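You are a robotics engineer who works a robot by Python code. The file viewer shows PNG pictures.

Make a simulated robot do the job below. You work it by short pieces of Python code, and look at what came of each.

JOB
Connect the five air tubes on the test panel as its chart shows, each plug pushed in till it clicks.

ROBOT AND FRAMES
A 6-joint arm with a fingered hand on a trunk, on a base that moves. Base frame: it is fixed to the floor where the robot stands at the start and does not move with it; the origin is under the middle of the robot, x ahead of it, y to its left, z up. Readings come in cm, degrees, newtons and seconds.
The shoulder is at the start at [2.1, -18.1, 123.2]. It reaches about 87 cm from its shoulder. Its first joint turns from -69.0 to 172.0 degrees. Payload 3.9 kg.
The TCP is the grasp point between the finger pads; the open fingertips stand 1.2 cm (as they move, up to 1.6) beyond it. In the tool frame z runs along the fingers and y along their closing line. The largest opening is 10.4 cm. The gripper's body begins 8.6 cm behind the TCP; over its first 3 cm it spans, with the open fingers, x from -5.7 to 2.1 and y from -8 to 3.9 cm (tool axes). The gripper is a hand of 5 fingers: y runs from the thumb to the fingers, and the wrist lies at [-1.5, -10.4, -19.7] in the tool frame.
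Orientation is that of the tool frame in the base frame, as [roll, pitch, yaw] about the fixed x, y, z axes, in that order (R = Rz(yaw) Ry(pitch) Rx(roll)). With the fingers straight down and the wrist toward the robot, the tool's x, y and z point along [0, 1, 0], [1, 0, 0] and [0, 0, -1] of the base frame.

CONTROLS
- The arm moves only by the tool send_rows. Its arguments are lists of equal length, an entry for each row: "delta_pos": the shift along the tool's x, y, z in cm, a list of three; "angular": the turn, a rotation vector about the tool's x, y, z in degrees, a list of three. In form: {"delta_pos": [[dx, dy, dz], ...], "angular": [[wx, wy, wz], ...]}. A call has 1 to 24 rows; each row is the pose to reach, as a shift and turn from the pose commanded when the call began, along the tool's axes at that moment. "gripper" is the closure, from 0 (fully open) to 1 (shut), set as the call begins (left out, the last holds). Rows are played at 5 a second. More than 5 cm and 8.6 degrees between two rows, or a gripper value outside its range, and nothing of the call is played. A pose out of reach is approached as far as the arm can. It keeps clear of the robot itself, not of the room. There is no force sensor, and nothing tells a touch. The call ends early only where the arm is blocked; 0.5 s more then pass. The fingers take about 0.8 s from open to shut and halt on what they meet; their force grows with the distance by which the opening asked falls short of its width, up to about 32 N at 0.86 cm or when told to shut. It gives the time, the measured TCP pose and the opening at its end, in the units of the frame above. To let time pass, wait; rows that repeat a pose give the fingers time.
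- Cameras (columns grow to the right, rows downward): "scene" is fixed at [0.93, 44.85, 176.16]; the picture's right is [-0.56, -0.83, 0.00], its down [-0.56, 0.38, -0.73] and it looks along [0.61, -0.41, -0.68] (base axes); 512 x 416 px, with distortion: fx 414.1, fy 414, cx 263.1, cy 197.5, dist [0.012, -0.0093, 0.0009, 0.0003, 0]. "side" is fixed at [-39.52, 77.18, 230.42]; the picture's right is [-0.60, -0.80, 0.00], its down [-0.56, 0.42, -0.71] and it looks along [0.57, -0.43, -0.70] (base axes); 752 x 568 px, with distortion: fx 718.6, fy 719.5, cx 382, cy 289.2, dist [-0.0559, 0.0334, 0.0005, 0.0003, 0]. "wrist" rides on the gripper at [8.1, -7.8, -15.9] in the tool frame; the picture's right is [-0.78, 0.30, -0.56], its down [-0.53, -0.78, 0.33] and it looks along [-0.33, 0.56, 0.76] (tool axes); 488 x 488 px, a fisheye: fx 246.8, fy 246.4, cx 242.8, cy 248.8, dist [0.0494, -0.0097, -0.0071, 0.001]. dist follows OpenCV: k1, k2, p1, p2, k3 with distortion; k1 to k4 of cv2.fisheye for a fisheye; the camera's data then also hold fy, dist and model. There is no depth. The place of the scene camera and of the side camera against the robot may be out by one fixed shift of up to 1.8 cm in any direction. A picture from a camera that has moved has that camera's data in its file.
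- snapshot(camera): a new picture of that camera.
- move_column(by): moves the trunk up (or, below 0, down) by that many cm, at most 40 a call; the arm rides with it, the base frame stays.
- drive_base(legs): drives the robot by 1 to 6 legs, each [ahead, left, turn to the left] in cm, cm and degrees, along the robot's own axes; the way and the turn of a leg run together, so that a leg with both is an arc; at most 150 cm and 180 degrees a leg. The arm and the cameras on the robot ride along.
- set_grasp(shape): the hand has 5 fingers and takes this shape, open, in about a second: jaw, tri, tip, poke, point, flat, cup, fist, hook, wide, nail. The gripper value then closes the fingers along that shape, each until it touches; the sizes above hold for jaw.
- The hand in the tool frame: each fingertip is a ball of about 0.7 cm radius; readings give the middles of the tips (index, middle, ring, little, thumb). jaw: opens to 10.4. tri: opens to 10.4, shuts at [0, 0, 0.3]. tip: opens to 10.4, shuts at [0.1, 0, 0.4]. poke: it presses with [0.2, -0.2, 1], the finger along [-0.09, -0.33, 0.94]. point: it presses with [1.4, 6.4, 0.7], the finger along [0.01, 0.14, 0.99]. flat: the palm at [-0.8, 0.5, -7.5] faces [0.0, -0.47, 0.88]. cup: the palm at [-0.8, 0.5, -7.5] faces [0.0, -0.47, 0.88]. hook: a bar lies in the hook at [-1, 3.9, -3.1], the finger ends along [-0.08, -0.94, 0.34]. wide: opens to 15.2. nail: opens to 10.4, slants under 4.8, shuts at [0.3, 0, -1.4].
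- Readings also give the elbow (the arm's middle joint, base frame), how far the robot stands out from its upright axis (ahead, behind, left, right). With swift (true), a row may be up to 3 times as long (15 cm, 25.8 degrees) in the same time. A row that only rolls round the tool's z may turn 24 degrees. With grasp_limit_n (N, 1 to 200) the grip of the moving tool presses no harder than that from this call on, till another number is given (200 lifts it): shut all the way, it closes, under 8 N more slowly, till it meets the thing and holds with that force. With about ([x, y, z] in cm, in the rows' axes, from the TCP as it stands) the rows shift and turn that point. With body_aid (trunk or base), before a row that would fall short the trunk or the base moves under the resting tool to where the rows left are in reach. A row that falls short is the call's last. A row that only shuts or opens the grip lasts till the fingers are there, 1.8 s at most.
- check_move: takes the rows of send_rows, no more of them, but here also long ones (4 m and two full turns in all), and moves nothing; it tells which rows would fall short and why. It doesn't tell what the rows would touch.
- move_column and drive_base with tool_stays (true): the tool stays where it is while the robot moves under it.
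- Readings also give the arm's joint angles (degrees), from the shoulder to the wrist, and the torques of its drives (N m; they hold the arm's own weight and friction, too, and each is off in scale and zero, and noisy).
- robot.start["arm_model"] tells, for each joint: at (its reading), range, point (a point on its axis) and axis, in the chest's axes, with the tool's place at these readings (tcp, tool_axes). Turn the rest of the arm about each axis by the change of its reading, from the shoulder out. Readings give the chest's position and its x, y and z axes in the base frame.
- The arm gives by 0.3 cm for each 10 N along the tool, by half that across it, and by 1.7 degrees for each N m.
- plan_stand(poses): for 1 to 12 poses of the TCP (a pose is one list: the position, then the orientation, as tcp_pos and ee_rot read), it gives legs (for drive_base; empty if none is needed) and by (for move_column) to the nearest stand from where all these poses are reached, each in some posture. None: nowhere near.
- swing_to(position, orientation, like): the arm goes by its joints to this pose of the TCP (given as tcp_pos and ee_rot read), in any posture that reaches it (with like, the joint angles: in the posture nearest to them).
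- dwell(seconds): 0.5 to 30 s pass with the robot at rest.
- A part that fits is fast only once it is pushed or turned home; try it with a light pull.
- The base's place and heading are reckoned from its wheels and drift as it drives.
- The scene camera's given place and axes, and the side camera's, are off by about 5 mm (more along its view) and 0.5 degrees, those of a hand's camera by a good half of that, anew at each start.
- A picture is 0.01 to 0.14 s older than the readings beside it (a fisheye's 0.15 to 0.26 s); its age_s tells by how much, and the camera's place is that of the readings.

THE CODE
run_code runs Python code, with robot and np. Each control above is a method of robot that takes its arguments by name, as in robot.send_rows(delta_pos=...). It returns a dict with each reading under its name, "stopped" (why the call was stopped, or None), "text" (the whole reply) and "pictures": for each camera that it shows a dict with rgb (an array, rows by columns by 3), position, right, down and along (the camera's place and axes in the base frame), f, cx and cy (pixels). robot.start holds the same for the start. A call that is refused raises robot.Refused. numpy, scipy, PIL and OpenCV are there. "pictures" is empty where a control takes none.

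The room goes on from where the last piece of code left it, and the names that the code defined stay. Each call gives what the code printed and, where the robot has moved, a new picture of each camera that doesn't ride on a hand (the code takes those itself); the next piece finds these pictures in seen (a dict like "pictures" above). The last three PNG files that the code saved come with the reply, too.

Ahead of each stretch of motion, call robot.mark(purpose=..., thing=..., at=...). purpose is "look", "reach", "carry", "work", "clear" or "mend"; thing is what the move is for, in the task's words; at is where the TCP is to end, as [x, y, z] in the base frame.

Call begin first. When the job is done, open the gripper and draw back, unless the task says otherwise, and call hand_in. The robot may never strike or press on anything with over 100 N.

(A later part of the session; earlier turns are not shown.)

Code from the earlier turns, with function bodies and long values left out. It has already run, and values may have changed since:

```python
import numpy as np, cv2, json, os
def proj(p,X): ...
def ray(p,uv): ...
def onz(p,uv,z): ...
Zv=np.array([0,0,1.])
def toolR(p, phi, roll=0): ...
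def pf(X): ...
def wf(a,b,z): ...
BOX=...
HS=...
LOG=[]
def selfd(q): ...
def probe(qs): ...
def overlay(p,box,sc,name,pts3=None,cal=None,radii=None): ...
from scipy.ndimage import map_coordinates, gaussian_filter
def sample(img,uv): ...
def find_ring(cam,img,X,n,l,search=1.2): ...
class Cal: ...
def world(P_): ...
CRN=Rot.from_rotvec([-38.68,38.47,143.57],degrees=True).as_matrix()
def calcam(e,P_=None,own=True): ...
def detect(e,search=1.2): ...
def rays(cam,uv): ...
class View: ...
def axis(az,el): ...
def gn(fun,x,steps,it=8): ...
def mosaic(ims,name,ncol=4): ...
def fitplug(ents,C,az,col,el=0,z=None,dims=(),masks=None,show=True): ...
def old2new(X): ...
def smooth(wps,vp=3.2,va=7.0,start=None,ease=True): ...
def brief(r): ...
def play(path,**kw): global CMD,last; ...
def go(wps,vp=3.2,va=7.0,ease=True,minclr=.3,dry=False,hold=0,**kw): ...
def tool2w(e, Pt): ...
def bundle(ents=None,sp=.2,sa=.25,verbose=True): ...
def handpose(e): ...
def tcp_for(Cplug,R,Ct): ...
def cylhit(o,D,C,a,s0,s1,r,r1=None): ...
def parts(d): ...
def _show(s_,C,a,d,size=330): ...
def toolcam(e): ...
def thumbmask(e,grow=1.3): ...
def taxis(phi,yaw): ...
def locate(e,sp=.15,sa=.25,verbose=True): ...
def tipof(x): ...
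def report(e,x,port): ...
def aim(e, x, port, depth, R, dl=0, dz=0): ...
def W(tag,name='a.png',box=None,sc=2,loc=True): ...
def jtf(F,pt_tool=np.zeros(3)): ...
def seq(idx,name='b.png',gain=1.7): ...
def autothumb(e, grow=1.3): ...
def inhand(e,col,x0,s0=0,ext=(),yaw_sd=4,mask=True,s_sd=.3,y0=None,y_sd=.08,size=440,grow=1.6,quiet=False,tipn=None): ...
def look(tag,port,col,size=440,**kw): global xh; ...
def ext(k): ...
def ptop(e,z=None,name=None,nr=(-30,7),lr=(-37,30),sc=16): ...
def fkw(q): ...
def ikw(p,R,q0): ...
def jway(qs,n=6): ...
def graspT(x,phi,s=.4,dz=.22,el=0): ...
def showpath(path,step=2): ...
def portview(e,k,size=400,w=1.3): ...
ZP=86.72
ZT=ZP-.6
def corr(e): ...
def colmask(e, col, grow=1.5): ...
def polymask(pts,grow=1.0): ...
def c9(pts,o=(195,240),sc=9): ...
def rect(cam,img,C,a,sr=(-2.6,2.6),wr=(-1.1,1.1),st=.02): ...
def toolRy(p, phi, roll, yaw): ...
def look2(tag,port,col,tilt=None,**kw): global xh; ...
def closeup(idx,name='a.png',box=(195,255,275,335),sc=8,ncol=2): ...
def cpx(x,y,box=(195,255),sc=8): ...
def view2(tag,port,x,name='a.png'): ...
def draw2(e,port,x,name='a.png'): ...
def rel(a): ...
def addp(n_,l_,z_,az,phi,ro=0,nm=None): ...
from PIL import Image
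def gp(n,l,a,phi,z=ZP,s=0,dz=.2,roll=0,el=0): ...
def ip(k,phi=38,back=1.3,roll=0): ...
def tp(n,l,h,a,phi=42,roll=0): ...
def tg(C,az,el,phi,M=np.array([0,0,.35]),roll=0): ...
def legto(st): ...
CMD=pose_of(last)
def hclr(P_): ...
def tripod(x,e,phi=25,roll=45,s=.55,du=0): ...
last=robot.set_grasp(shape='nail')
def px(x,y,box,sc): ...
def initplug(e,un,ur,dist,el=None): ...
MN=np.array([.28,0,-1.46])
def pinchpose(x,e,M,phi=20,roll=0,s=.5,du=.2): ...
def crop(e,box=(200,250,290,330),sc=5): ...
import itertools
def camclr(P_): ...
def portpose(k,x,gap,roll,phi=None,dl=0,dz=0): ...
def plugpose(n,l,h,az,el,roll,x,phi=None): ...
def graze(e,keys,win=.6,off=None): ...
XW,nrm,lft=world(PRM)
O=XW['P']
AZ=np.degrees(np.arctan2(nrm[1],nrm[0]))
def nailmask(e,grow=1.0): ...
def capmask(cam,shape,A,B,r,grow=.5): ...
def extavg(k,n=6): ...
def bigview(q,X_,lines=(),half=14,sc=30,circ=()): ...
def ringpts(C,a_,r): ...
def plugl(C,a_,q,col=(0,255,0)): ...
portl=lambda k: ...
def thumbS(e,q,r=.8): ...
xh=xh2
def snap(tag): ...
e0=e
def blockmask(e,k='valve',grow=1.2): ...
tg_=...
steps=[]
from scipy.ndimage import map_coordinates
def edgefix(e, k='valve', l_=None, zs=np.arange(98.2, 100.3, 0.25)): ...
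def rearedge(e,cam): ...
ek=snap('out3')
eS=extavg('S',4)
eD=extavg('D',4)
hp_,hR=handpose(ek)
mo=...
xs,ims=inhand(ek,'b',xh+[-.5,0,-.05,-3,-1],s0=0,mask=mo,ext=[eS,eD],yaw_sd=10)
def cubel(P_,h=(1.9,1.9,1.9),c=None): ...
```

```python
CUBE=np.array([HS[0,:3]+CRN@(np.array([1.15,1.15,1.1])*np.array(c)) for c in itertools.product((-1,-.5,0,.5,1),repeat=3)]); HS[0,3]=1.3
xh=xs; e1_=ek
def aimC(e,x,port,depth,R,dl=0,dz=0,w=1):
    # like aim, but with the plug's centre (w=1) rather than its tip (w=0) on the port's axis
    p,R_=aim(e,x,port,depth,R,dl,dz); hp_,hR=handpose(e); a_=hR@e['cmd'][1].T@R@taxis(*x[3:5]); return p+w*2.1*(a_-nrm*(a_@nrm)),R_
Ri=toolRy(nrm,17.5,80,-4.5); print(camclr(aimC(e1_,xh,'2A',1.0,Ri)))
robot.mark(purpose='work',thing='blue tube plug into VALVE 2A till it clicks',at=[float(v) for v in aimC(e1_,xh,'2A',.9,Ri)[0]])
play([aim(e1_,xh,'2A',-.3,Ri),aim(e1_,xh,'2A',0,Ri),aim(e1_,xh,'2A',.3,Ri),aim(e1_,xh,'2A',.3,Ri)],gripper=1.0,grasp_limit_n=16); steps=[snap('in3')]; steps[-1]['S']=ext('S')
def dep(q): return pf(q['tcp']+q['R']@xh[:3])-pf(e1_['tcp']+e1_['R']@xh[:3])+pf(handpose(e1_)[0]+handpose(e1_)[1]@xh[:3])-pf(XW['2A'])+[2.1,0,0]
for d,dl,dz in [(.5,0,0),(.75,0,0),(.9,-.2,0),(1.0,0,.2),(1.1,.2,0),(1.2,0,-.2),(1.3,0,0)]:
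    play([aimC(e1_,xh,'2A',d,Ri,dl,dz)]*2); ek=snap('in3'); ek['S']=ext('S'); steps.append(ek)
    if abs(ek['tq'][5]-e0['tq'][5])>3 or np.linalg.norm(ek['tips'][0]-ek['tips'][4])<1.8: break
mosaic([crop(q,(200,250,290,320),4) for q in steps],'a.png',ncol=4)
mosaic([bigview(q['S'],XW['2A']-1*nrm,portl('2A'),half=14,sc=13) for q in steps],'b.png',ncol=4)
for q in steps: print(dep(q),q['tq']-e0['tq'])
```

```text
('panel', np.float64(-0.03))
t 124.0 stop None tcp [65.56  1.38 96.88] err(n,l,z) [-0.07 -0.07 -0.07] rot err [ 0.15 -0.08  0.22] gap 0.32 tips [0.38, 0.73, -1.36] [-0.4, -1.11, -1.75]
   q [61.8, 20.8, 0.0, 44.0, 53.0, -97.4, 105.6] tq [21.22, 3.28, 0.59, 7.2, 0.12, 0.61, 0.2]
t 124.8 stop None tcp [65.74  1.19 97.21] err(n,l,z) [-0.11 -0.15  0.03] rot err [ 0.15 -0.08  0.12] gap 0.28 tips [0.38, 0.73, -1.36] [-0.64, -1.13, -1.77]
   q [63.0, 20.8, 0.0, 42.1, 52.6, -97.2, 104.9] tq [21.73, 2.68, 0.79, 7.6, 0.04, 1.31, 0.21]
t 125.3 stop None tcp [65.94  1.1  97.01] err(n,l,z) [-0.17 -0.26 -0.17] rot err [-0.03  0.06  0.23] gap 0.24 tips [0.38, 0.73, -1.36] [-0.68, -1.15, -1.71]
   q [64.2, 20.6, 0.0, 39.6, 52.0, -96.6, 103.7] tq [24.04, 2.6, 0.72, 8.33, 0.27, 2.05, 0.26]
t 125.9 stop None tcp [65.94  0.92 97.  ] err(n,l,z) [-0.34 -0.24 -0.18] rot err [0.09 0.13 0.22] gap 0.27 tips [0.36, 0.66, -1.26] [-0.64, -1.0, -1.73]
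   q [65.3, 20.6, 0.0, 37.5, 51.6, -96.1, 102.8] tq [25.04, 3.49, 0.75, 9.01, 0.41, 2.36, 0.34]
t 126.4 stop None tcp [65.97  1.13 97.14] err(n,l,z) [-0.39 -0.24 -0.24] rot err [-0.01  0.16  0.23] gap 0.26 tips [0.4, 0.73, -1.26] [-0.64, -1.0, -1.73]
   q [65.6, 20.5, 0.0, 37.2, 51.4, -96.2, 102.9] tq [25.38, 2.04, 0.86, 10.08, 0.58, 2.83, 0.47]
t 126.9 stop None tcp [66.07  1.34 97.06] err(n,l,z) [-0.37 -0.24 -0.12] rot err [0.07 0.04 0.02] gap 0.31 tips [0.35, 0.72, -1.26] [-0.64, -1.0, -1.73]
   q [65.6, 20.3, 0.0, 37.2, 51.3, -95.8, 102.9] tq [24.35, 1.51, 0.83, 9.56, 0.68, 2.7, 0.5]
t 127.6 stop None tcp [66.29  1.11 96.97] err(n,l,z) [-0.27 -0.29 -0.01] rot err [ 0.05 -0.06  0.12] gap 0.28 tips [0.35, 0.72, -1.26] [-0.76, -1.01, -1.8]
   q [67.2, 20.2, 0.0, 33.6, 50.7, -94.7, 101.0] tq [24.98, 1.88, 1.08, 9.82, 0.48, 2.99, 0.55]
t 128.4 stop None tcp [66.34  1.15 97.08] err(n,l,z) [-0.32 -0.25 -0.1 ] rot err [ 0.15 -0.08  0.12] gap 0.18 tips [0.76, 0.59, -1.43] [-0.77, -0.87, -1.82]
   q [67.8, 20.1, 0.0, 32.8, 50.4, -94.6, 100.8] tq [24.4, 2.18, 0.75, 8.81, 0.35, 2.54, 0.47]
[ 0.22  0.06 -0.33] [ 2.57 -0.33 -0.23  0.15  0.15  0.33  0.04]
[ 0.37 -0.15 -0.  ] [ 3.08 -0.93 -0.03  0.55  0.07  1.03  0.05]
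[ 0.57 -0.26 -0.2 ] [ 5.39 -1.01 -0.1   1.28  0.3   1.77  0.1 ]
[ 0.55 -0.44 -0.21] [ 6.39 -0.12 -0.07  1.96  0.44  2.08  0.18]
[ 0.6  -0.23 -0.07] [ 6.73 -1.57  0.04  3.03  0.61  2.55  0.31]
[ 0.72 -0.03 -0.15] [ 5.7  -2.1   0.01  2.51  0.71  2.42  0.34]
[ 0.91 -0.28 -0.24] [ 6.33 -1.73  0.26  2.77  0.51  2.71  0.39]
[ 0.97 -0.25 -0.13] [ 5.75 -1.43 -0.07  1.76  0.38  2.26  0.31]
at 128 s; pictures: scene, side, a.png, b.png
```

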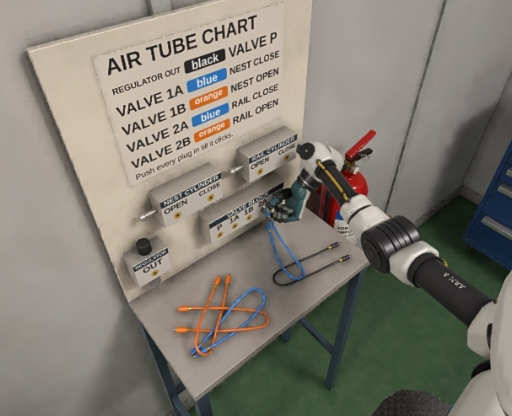

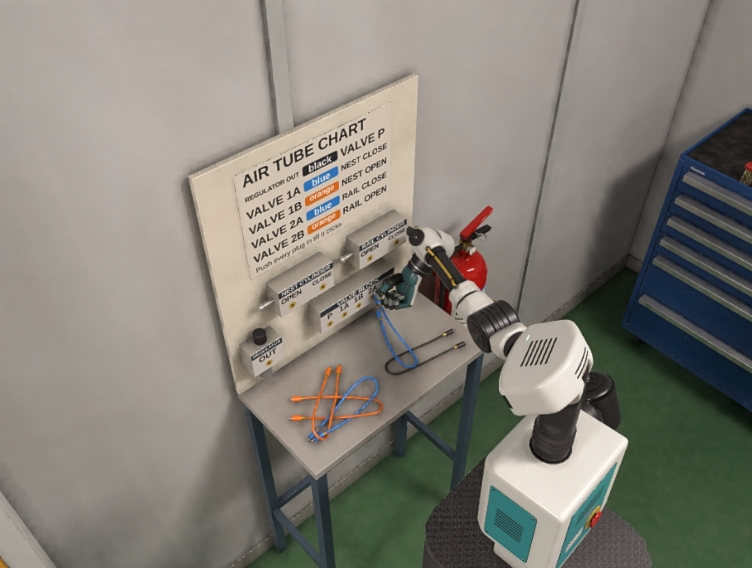

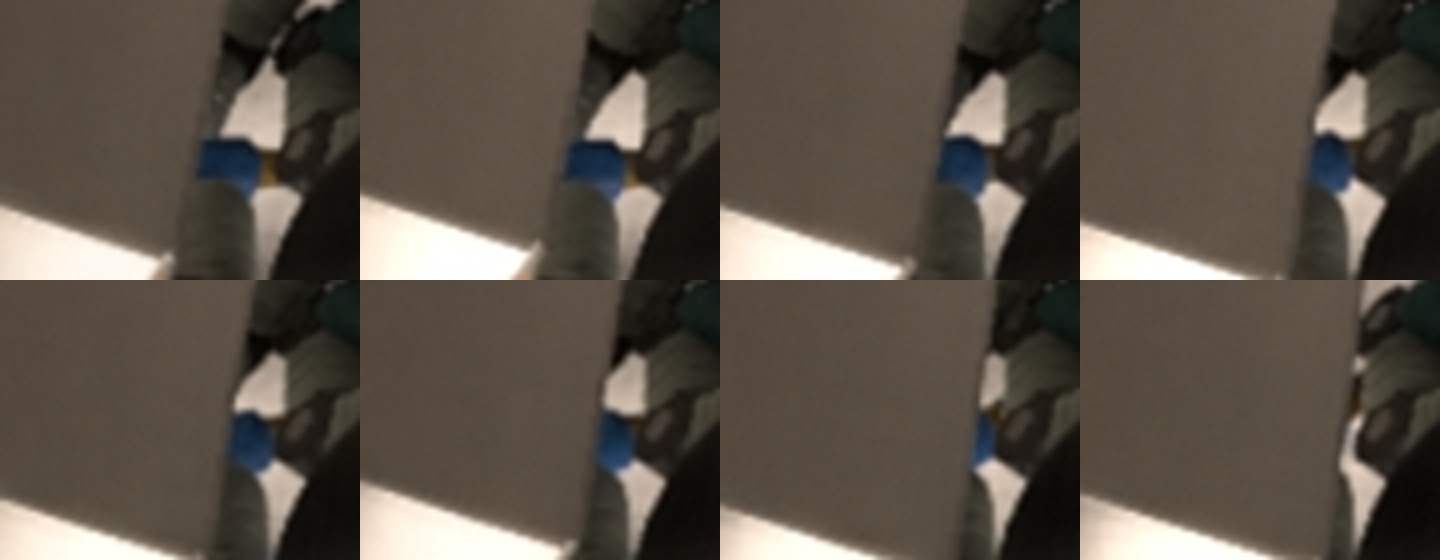

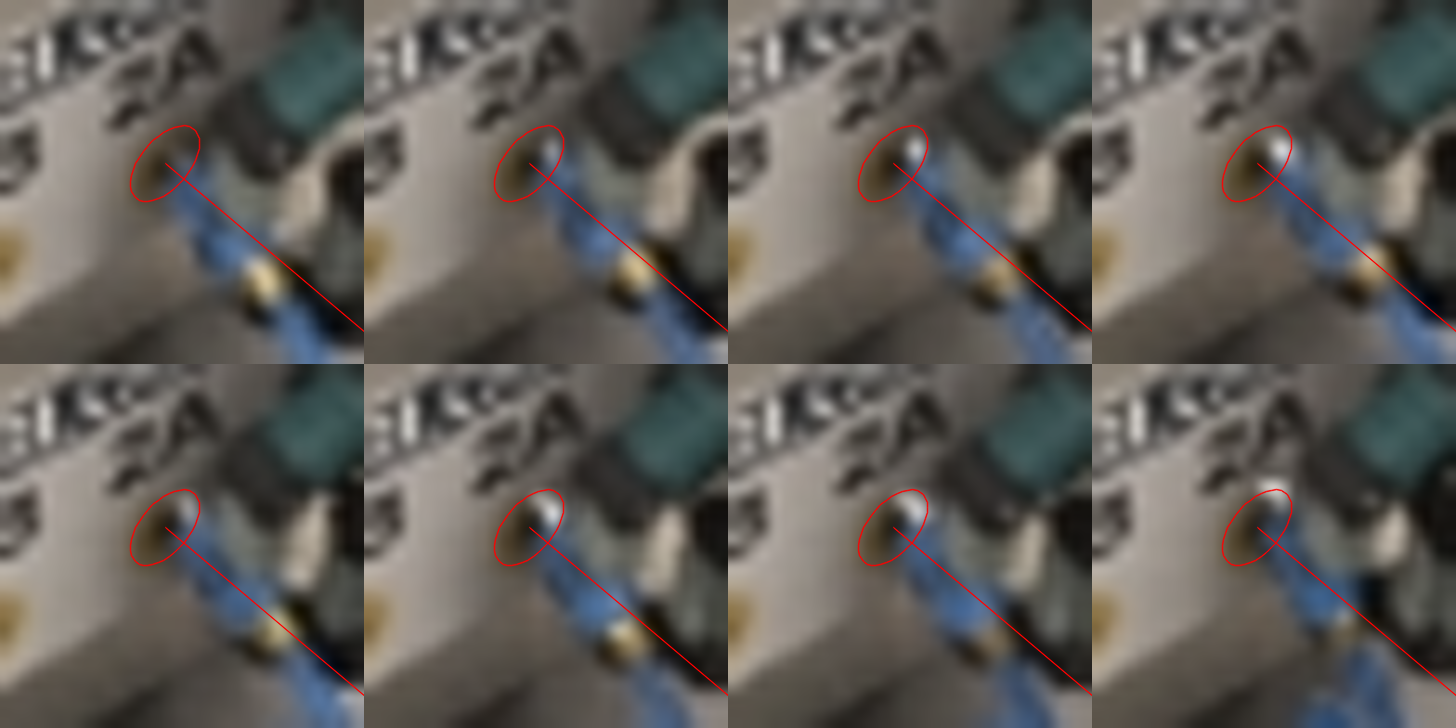

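```python
robot.mark(purpose='mend',thing='blue tube plug (skewed in the fingers): lay it down to regrip',at=[float(v) for v in wf(-7,-20,ZT+2)])
go([(CMD[0]-2.0*nrm,CMD[1]),(CMD[0]-4.0*nrm-1*Zv,CMD[1])],vp=2,hold=1,minclr=-.5)
e=snap('back'); Image.fromarray(e['rgb']).resize((976,976),Image.BICUBIC).save('a.png')
eS=ext('S'); Image.fromarray(eS['rgb'][180:310,230:370]).resize((980,910),Image.BICUBIC).save('b.png')
```

```text
q_end [  52.   23.   59.   58. -100.  112.] err 0.00 armclr 2.2 handclr 0.3 smin 1.6 maxstep 11 margin 15
rows 6 selfd 13.1
t 130.1 stop None tcp [62.59  0.97 96.16] err(n,l,z) [-0.07 -0.06 -0.02] rot err [-0.15 -0.02  0.03] gap 0.4 tips [0.6, 0.92, -1.31] [0.56, -1.18, -1.5]
   q [51.1, 23.5, 0.0, 61.8, 58.5, -100.3, 113.2] tq [18.18, 5.38, 0.7, 6.85, 0.13, 0.2, 0.05]
at 131 s; pictures: scene, side, a.png, b.png
```

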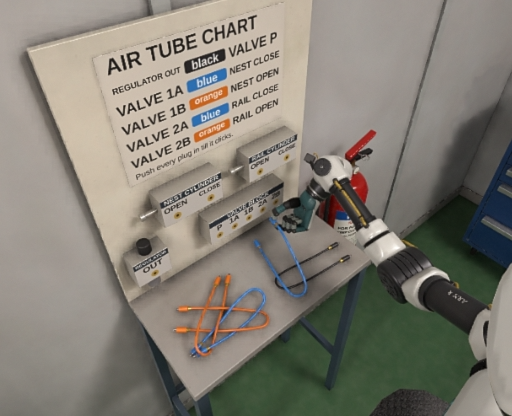

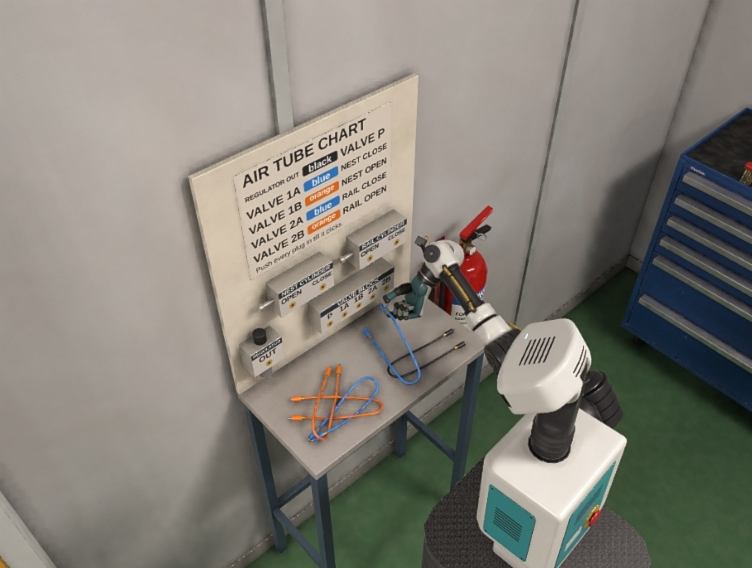

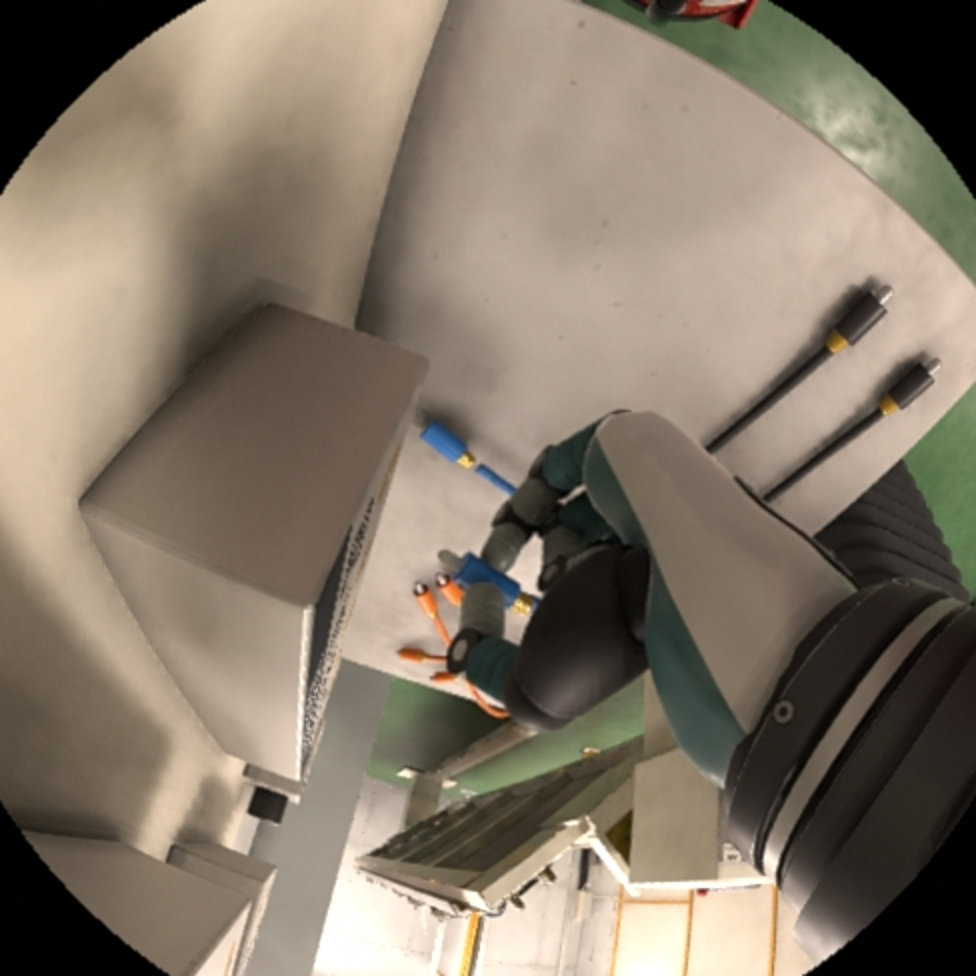

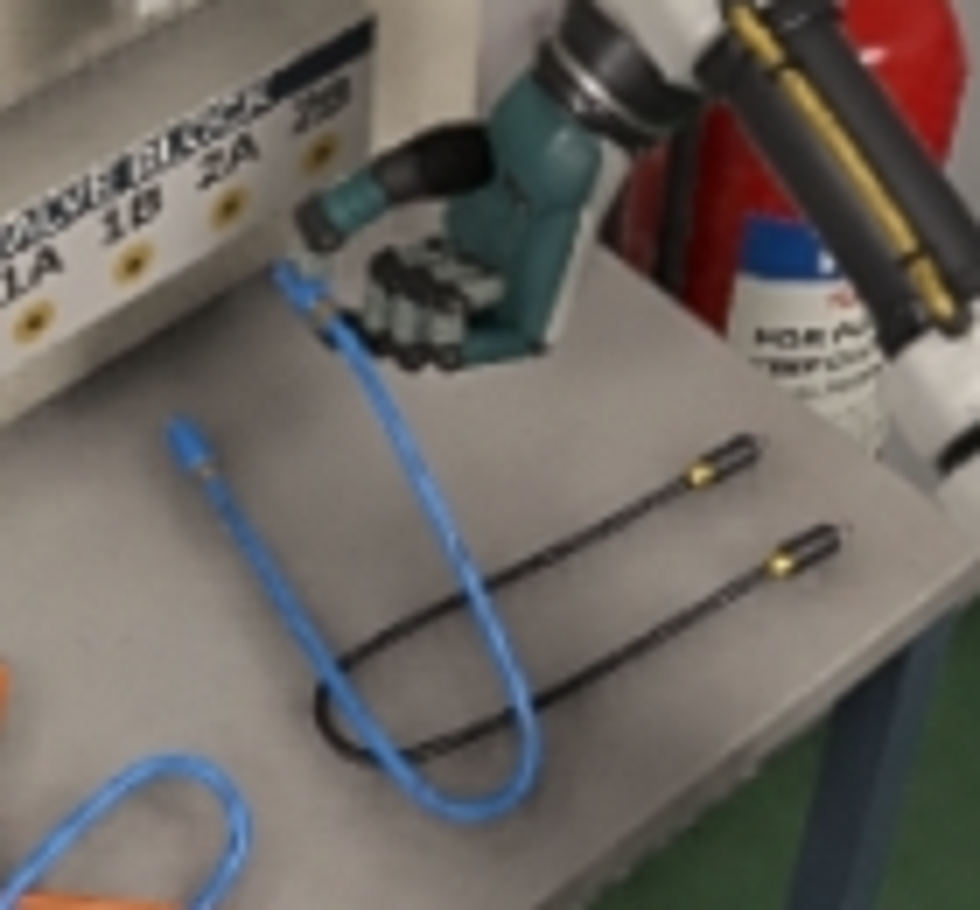

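```python
eS=extavg('S',4); eD=extavg('D',4); print(edgefix(e))
hp_,hR=handpose(e); eS['mask']=thumbS(e,eS); eD['mask']=thumbS(e,eD)
def orangemask(e,grow=1):
    I=e['rgb'].astype(float); m=(I[...,0]>1.35*I[...,1])&(I[...,0]>1.8*I[...,2])&(I[...,0]>110); return cv2.dilate(m.astype(np.uint8),np.ones((2*grow+1,)*2,np.uint8))>0
mo=nailmask(e)|orangemask(e)
xs,ims=inhand(e,'b',np.array([.5,-.1,-1.1,15,6.]),s0=0,mask=mo,ext=[eS,eD],yaw_sd=15,s_sd=1)
xs,ims=inhand(e,'b',xs,s0=0,mask=mo,ext=[eS,eD],yaw_sd=15,s_sd=1); mosaic(ims,'a.png')
print('tip-port',pf(hp_+hR@tipof(xs))-pf(XW['2A']),'dir',pf(O+hR@taxis(*xs[3:5]))-pf(O))
Image.fromarray(crop(e,(200,250,290,330),10)).save('b.png')
```

```text
(np.float64(-0.34999999999999987), 9)
back C [ 0.27 -0.09 -0.8 ] phi 6.9 yaw 5.2 s -0.23 off [-0.08  0.06  0.63] tip [ 2.35  0.1  -0.55] rms 1.41
back C [ 0.27 -0.09 -0.8 ] phi 6.9 yaw 5.2 s -0.23 off [-0.08  0.06  0.63] tip [ 2.35  0.1  -0.55] rms 1.41
tip-port [-2.61 -0.3  -1.32] dir [ 0.97 -0.21 -0.13]
at 133 s; pictures: a.png, b.png
```

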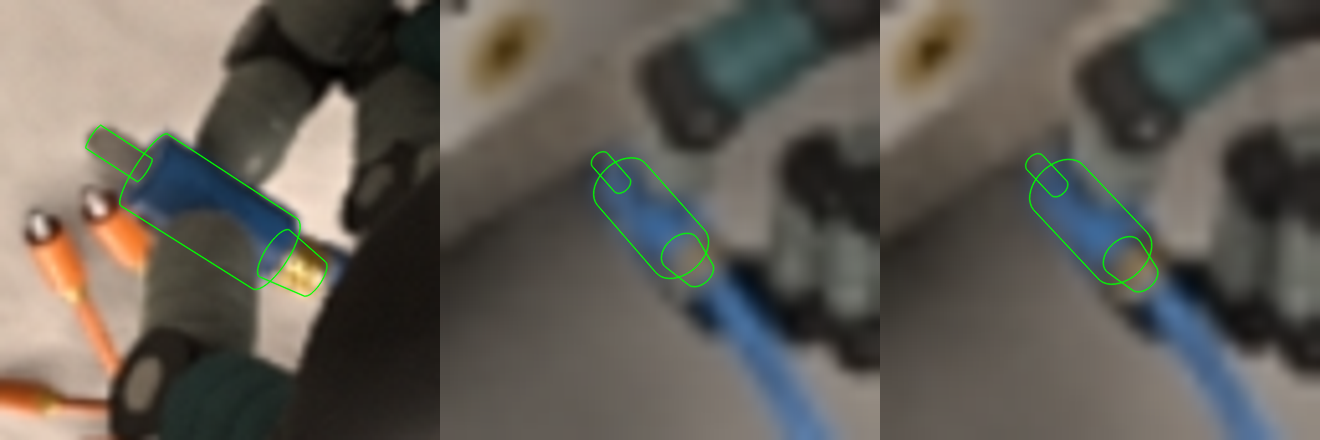

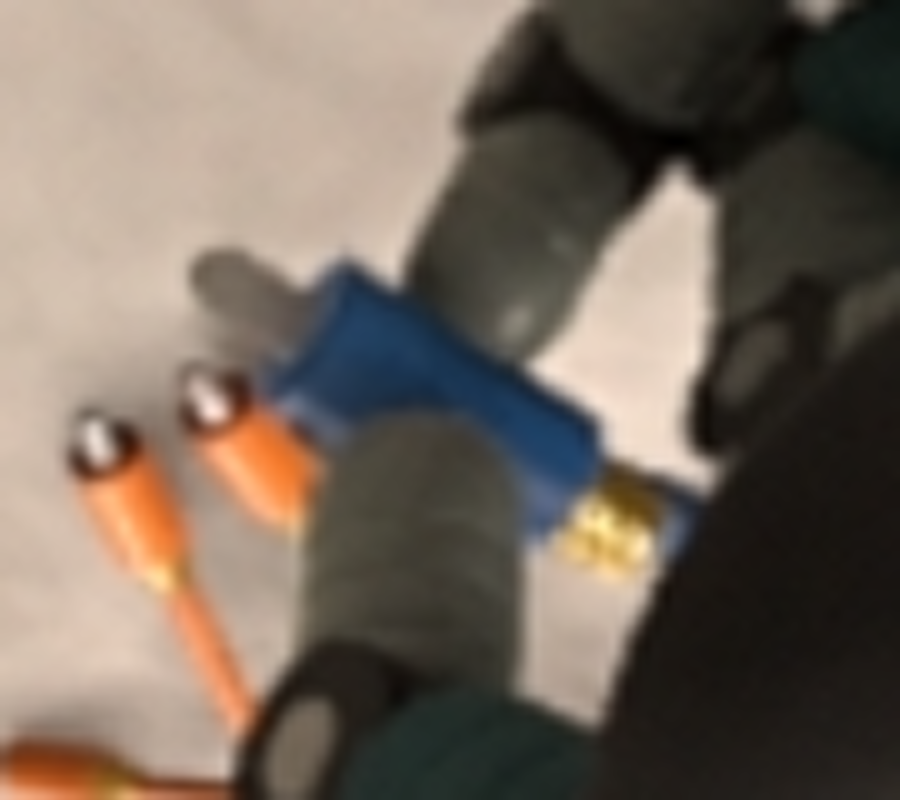

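```python
xs0=xs.copy(); xs0[4]=0
wps=[plugpose(-6,-17.5,8,0,0,50,xs0),plugpose(-6.5,-20,4,0,0,15,xs0,phi=10),plugpose(-6.5,-20.5,1.6,0,0,0,xs0,phi=12),plugpose(-6.5,-20.5,.85,0,0,0,xs0,phi=12)]
path=go(wps,dry=True,vp=2.2); print([camclr(p_) for p_ in path[::2]],camclr(path[-1]))
```

```text
q_end [ 44.   1.  55. -37. -88.  96.] err 0.00 armclr 5.2 handclr -1.5 smin 5.6 maxstep 8 margin 8
rows 15 selfd 12.4
[('rail', np.float64(3.13)), ('rail', np.float64(1.55)), ('rail', np.float64(-0.54)), ('rail', np.float64(-1.6)), ('rail', np.float64(-1.32)), ('rail', np.float64(-0.79)), ('rail', np.float64(1.52)), ('valve', np.float64(0.59))] ('valve', np.float64(0.59))
at 133 s; pictures: none, as the robot has not moved
```

```python
wps=[plugpose(-8,-17.5,8,0,0,58,xs0,phi=16),plugpose(-9,-20,4,0,0,20,xs0,phi=14),plugpose(-7.8,-20.5,1.6,0,0,0,xs0,phi=12),plugpose(-7.5,-20.5,.85,0,0,0,xs0,phi=12)]
path=go(wps,dry=True,vp=2.2); cl=[camclr(p_) for p_ in path]; print(min(cl,key=lambda c:c[1]))
if min(c[1] for c in cl)>.8:
    go(wps,vp=2.2,hold=1,minclr=0)
    e=snap('lay'); print(pf(e['tcp']+e['tips']@e['R'].T)[[0,4]]-[0,0,ZT])
    Image.fromarray(e['rgb']).resize((976,976),Image.BICUBIC).save('a.png')
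```

```text
q_end [ 42.   1.  59. -37. -90.  95.] err 0.00 armclr 7.0 handclr 1.6 smin 5.8 maxstep 9 margin 8
rows 15 selfd 12.5
('valve', np.float64(1.37))
q_end [ 42.   1.  59. -37. -90.  95.] err 0.00 armclr 7.0 handclr 1.6 smin 5.8 maxstep 9 margin 8
rows 16 selfd 12.5
t 138.5 stop None tcp [60.41 -6.5  86.23] err(n,l,z) [ 0.01 -0.05  0.08] rot err [-0.    0.   -0.09] gap 0.31 tips [0.44, 0.86, -1.21] [-0.25, -1.07, -1.75]
   q [42.2, 0.6, 0.0, 59.2, -37.4, -90.0, 95.0] tq [16.87, 0.54, 0.93, 7.29, -1.44, 0.11, 0.09]
[[ -7.29 -21.63   1.39]
 [ -8.07 -19.7    1.77]]
at 139 s; pictures: scene, side, a.png
```

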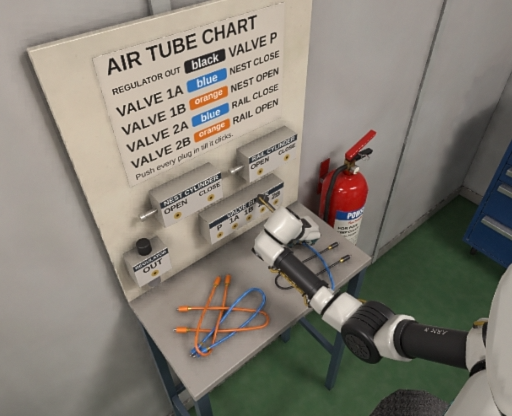

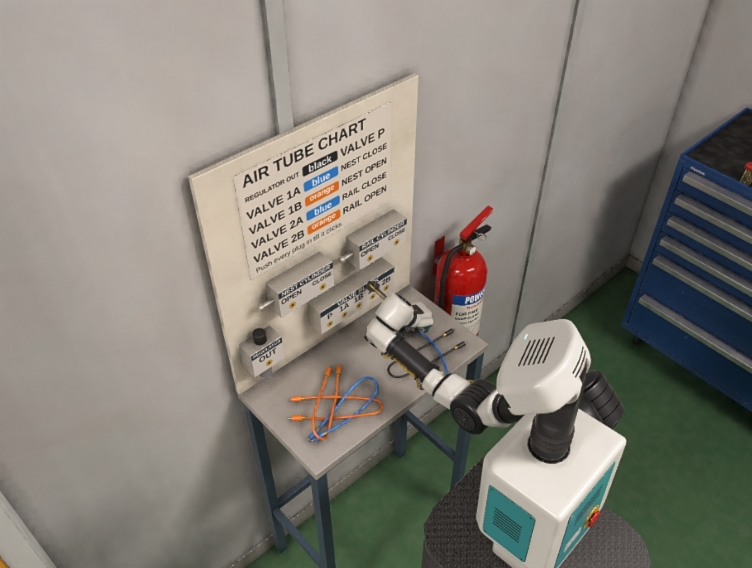

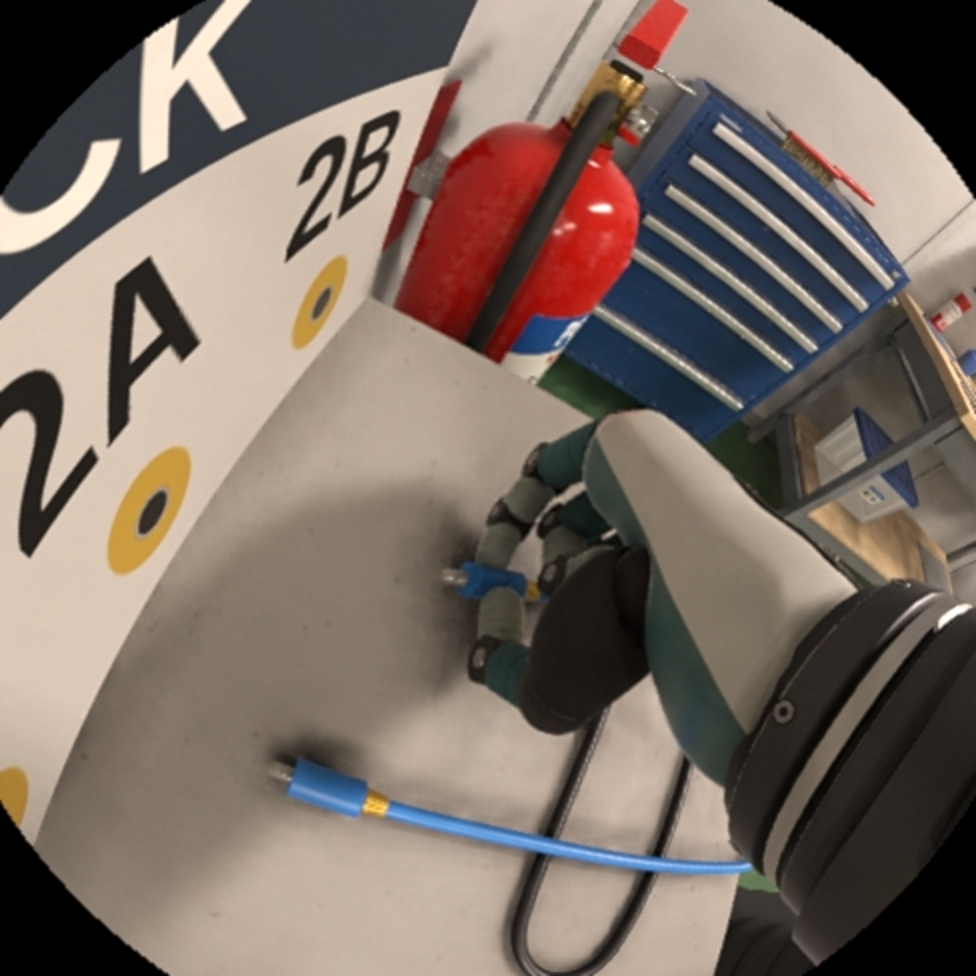

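```python
play([(CMD[0]-.3*Zv,CMD[1])]); play([CMD],gripper=.76,grasp_limit_n=200)
def np_(n,l,h,a,phi=17,roll=0):
    R_=toolR(axis(rel(a),0),phi,roll); return wf(n,l,ZT+h)-R_@MN,R_
go([np_(-8.2,-20.6,1.6,0)],hold=2,minclr=0)
e=W('lay2',box=(190,240,310,350),sc=8); print(last['fingertips'])
```

```text
t 141.1 stop None tcp [60.47 -6.57 85.92] err(n,l,z) [ 0.06 -0.12  0.07] rot err [ 0.11 -0.09 -0.06] gap 0.35 tips [0.46, 0.85, -1.19] [-0.25, -1.07, -1.75]
   q [42.1, 0.6, 0.0, 58.8, -37.3, -89.6, 95.4] tq [16.81, 1.31, 0.71, 6.93, -1.39, 0.1, 0.11]
t 142.4 stop None tcp [60.45 -6.6  85.91] err(n,l,z) [ 0.04 -0.15  0.06] rot err [ 0.11 -0.09 -0.06] gap 2.65 tips [0.09, 1.92, -1.39] [0.16, -2.09, -1.54]
   q [42.0, 0.6, 0.0, 58.9, -37.3, -89.6, 95.3] tq [17.28, 0.74, 0.62, 7.09, -1.4, 0.1, 0.08]
q_end [ 38.   1.  65. -37. -87.  97.] err 0.00 armclr 7.9 handclr 1.7 smin 9.0 maxstep 3 margin 24
rows 5 selfd 12.8
t 143.6 stop None tcp [60.01 -6.49 86.34] err(n,l,z) [0.05 0.02 0.08] rot err [-0.08 -0.21 -0.11] gap 2.54 tips [0.09, 1.92, -1.39] [0.16, -2.09, -1.54]
   q [37.8, 0.5, 0.0, 65.9, -38.0, -87.9, 96.7] tq [16.92, 0.5, 0.74, 6.82, -1.33, 0.11, 0.11]
locate ['2A', '2B'] res px 0.0 corr [ 0.   -0.03  0.1  -0.01 -0.02 -0.05] hand-cmd(n,l,z) [ 0.06 -0.01  0.17] [-0.08 -0.23 -0.17]
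[[0.09, 1.92, -1.39], [-0.88, -0.47, -4.83], [-2.54, -0.72, -5.46], [-3.69, -0.82, -6.2], [0.16, -2.09, -1.54]]
at 144 s; pictures: scene, side, a.png
```

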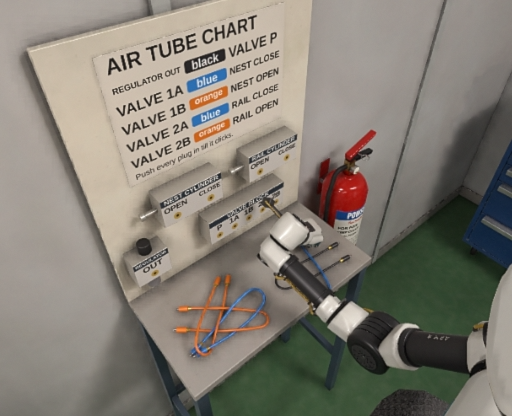

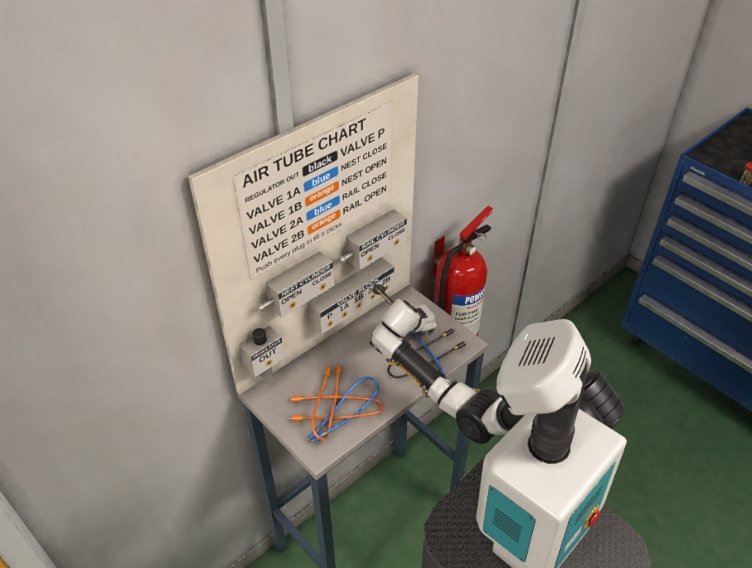

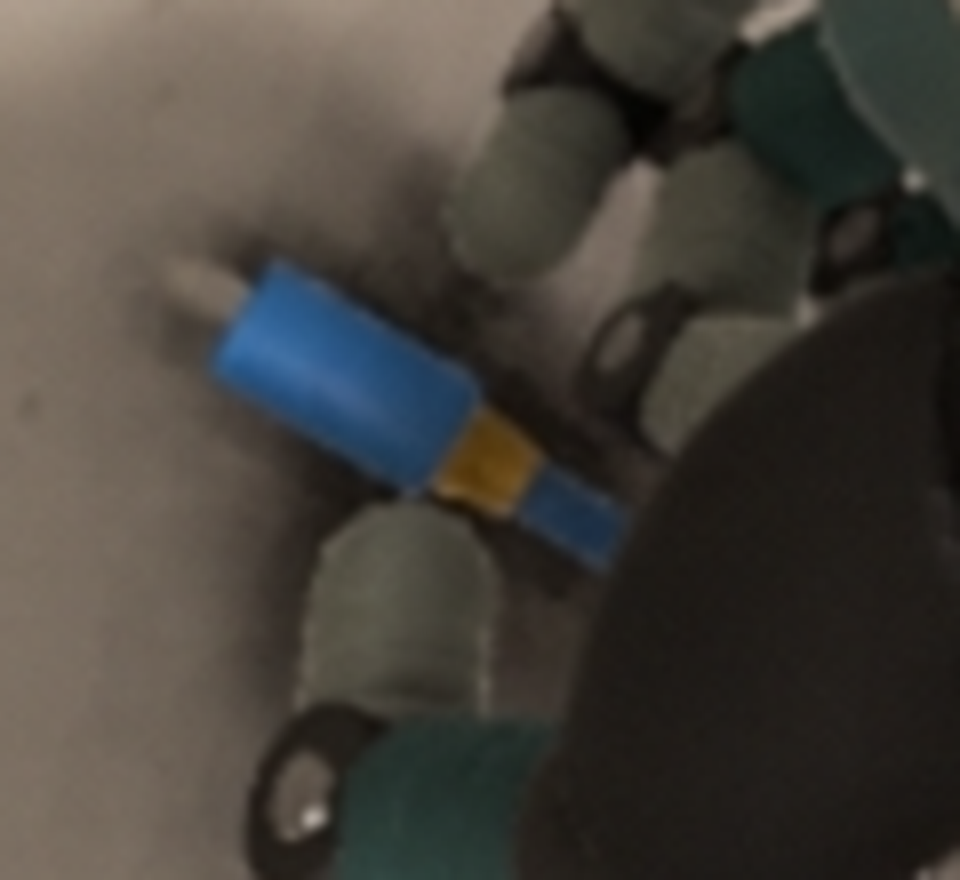

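```python
def benchfit(e,un,ur,col,mask=None,z=None,ents=None):
    cam=calcam(e); z=ZP if z is None else z; A=onz(cam,np.array(un),z); B=onz(cam,np.array(ur),z); A=np.ravel(A); B=np.ravel(B); d=A-B
    x=np.r_[(A+B)/2,np.degrees(np.arctan2(d[1],d[0])),0]; ms={e['tag']:mask} if mask is not None else None
    for i in range(2): x,sd,ims=fitplug(ents or [e],x[:3],x[3],col,el=x[4],z=z,masks=ms)
    print('plug n,l,h',pf(x[:3])-[0,0,ZT],'dir %.1f el %.1f'%((x[3]-AZ+180)%360-180,x[4])); return x,ims
B_=(190,240); xb,ims=benchfit(e,px(245,312,B_,8),px(452,442,B_,8),'b',nailmask(e)); mosaic(ims,'a.png')
hp_,hR=handpose(e); print(pf(hp_+e['tips']@hR.T)[[0,4]]-[0,0,ZT])
```

```text
plug n,l,h [ -7.11 -20.84   0.75] dir -12.7 el -7.5
[[ -8.19 -22.67   1.67]
 [ -8.16 -18.66   1.83]]
at 144 s; pictures: a.png
```

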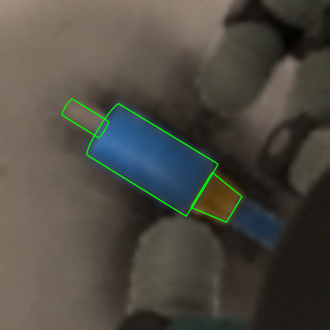

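```python
xg=xb.copy(); xg[3]=rel(-5)
xg[:3]=xb[:3]-.62*axis(xb[3],xb[4])+.62*axis(xg[3],xg[4])
Pg=pinchpose(xg,e,np.array([.3,-.08,-1.46]),20,0,s=.62,du=.22); print(camclr(Pg),pf(Pg[0]+Pg[1]@MN)-[0,0,ZT])
assert camclr(Pg)[1]>.6
robot.mark(purpose='reach',thing='blue tube plug',at=[float(v) for v in Pg[0]])
go([Pg],hold=1,minclr=-.5); ea=snap('g0')
play([CMD],gripper=1.0,grasp_limit_n=5); eb=snap('g5')
play([CMD]*2,gripper=1.0,grasp_limit_n=22); ec=snap('g22')
play([(CMD[0]+.8*Zv,CMD[1]),(CMD[0]+1.6*Zv-.2*nrm,CMD[1]),(CMD[0]+2.2*Zv-.5*nrm,CMD[1])]+[(CMD[0]+2.2*Zv-.5*nrm,CMD[1])]*2); ed=snap('glift')
mosaic([crop(q) for q in (ea,eb,ec,ed)],'a.png',ncol=2)
```

```text
('valve', np.float64(0.96)) [ -7.75 -20.78   0.87]
q_end [ 43.   1.  55. -38. -90. 100.] err 0.00 armclr 7.6 handclr 1.1 smin 8.2 maxstep 5 margin 24
rows 4 selfd 12.9
t 144.5 stop None tcp [60.15 -6.6  85.48] err(n,l,z) [-0.02 -0.06 -0.02] rot err [-0.08 -0.36  0.15] gap 2.54 tips [0.09, 1.92, -1.39] [0.16, -2.09, -1.54]
   q [42.6, 0.2, 0.0, 56.8, -38.4, -90.8, 100.2] tq [17.23, 0.35, 0.56, 7.05, -1.36, -0.1, 0.12]
t 145.8 stop None tcp [60.16 -6.62 85.51] err(n,l,z) [-0.01 -0.09  0.01] rot err [-0.08 -0.36  0.25] gap 0.79 tips [0.35, 1.02, -1.41] [0.2, -1.35, -1.51]
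   q [42.7, 0.2, 0.0, 56.8, -38.4, -90.8, 100.2] tq [17.58, 0.71, 0.64, 6.71, -1.39, 0.04, 0.15]
t 146.7 stop None tcp [60.15 -6.61 85.52] err(n,l,z) [-0.02 -0.07  0.02] rot err [-0.08 -0.26  0.25] gap 0.5 tips [0.39, 0.96, -1.31] [0.35, -1.26, -1.54]
   q [42.6, 0.2, 0.0, 56.8, -38.4, -90.8, 100.2] tq [17.48, 0.6, 1.02, 6.75, -1.37, 0.03, 0.05]
t 147.9 stop None tcp [59.62 -6.67 87.77] err(n,l,z) [-0.05 -0.08  0.07] rot err [-0.08 -0.36  0.25] gap 0.49 tips [0.39, 0.96, -1.31] [0.35, -1.26, -1.54]
   q [42.5, 0.2, 0.0, 61.3, -38.5, -94.3, 97.4] tq [17.82, 0.24, 0.47, 6.82, -1.45, 0.03, 0.09]
at 148 s; pictures: scene, side, a.png
```

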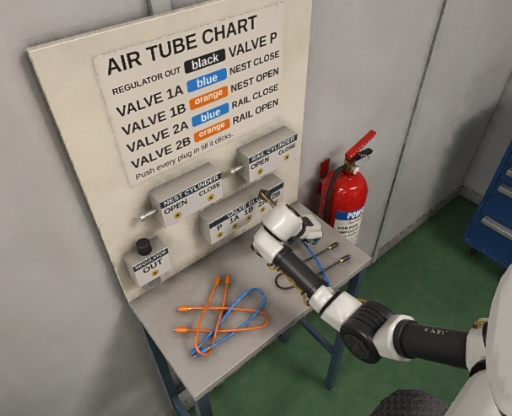

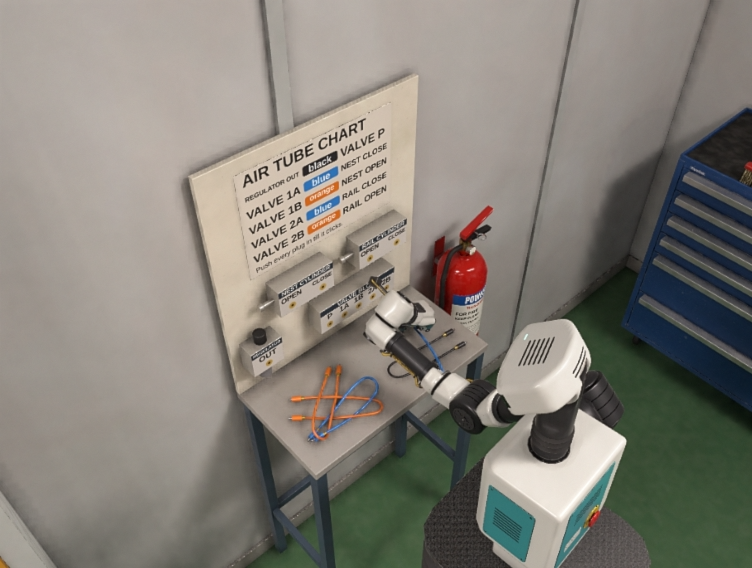

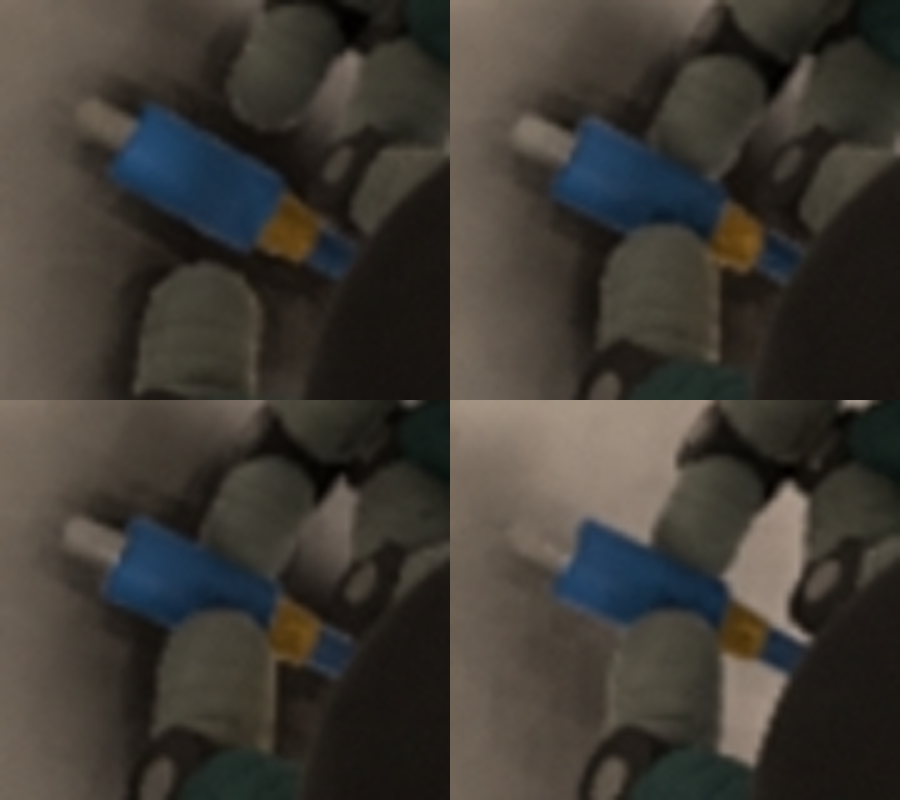

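```python
xh=np.array([.95,-.15,-1.05,17,0.])
Ppre=portpose('2A',xh,3.5,78,17)
wps=[plugpose(-8.8,-18.5,6.5,0,0,35,xh),plugpose(-7.5,-15.5,10,0,0,68,xh),Ppre]
path=go(wps,dry=True,vp=2.6); cl=[camclr(p_) for p_ in path]; print(min(cl,key=lambda c:c[1])); assert min(c[1] for c in cl)>.8
robot.mark(purpose='carry',thing='blue tube plug to VALVE 2A',at=[float(v) for v in portpose('2A',xh,-.9,78,17)[0]])
go(wps,vp=2.6,hold=3,minclr=0)
e=snap('pre2A_2'); eS=extavg('S',3); eD=extavg('D',3)
Image.fromarray(e['rgb']).resize((976,976),Image.BICUBIC).save('b.png')
```

```text
q_end [  46.   25.   71.   61. -100.  114.] err 0.00 armclr 8.0 handclr 2.3 smin 6.9 maxstep 9 margin 8
rows 14 selfd 12.8
('rail', np.float64(1.7))
q_end [  46.   25.   71.   61. -100.  114.] err 0.00 armclr 8.0 handclr 2.3 smin 6.9 maxstep 9 margin 8
rows 17 selfd 12.8
t 151.4 stop None tcp [61.08  0.95 97.06] err(n,l,z) [ 0.03 -0.14  0.05] rot err [-0.19 -0.31  0.06] gap 0.44 tips [0.36, 0.78, -1.32] [0.23, -1.24, -1.58]
   q [45.3, 25.2, 0.0, 72.9, 60.4, -99.8, 114.5] tq [16.81, 5.17, 0.75, 6.88, -0.06, 0.29, 0.11]
at 152 s; pictures: scene, side, b.png
```

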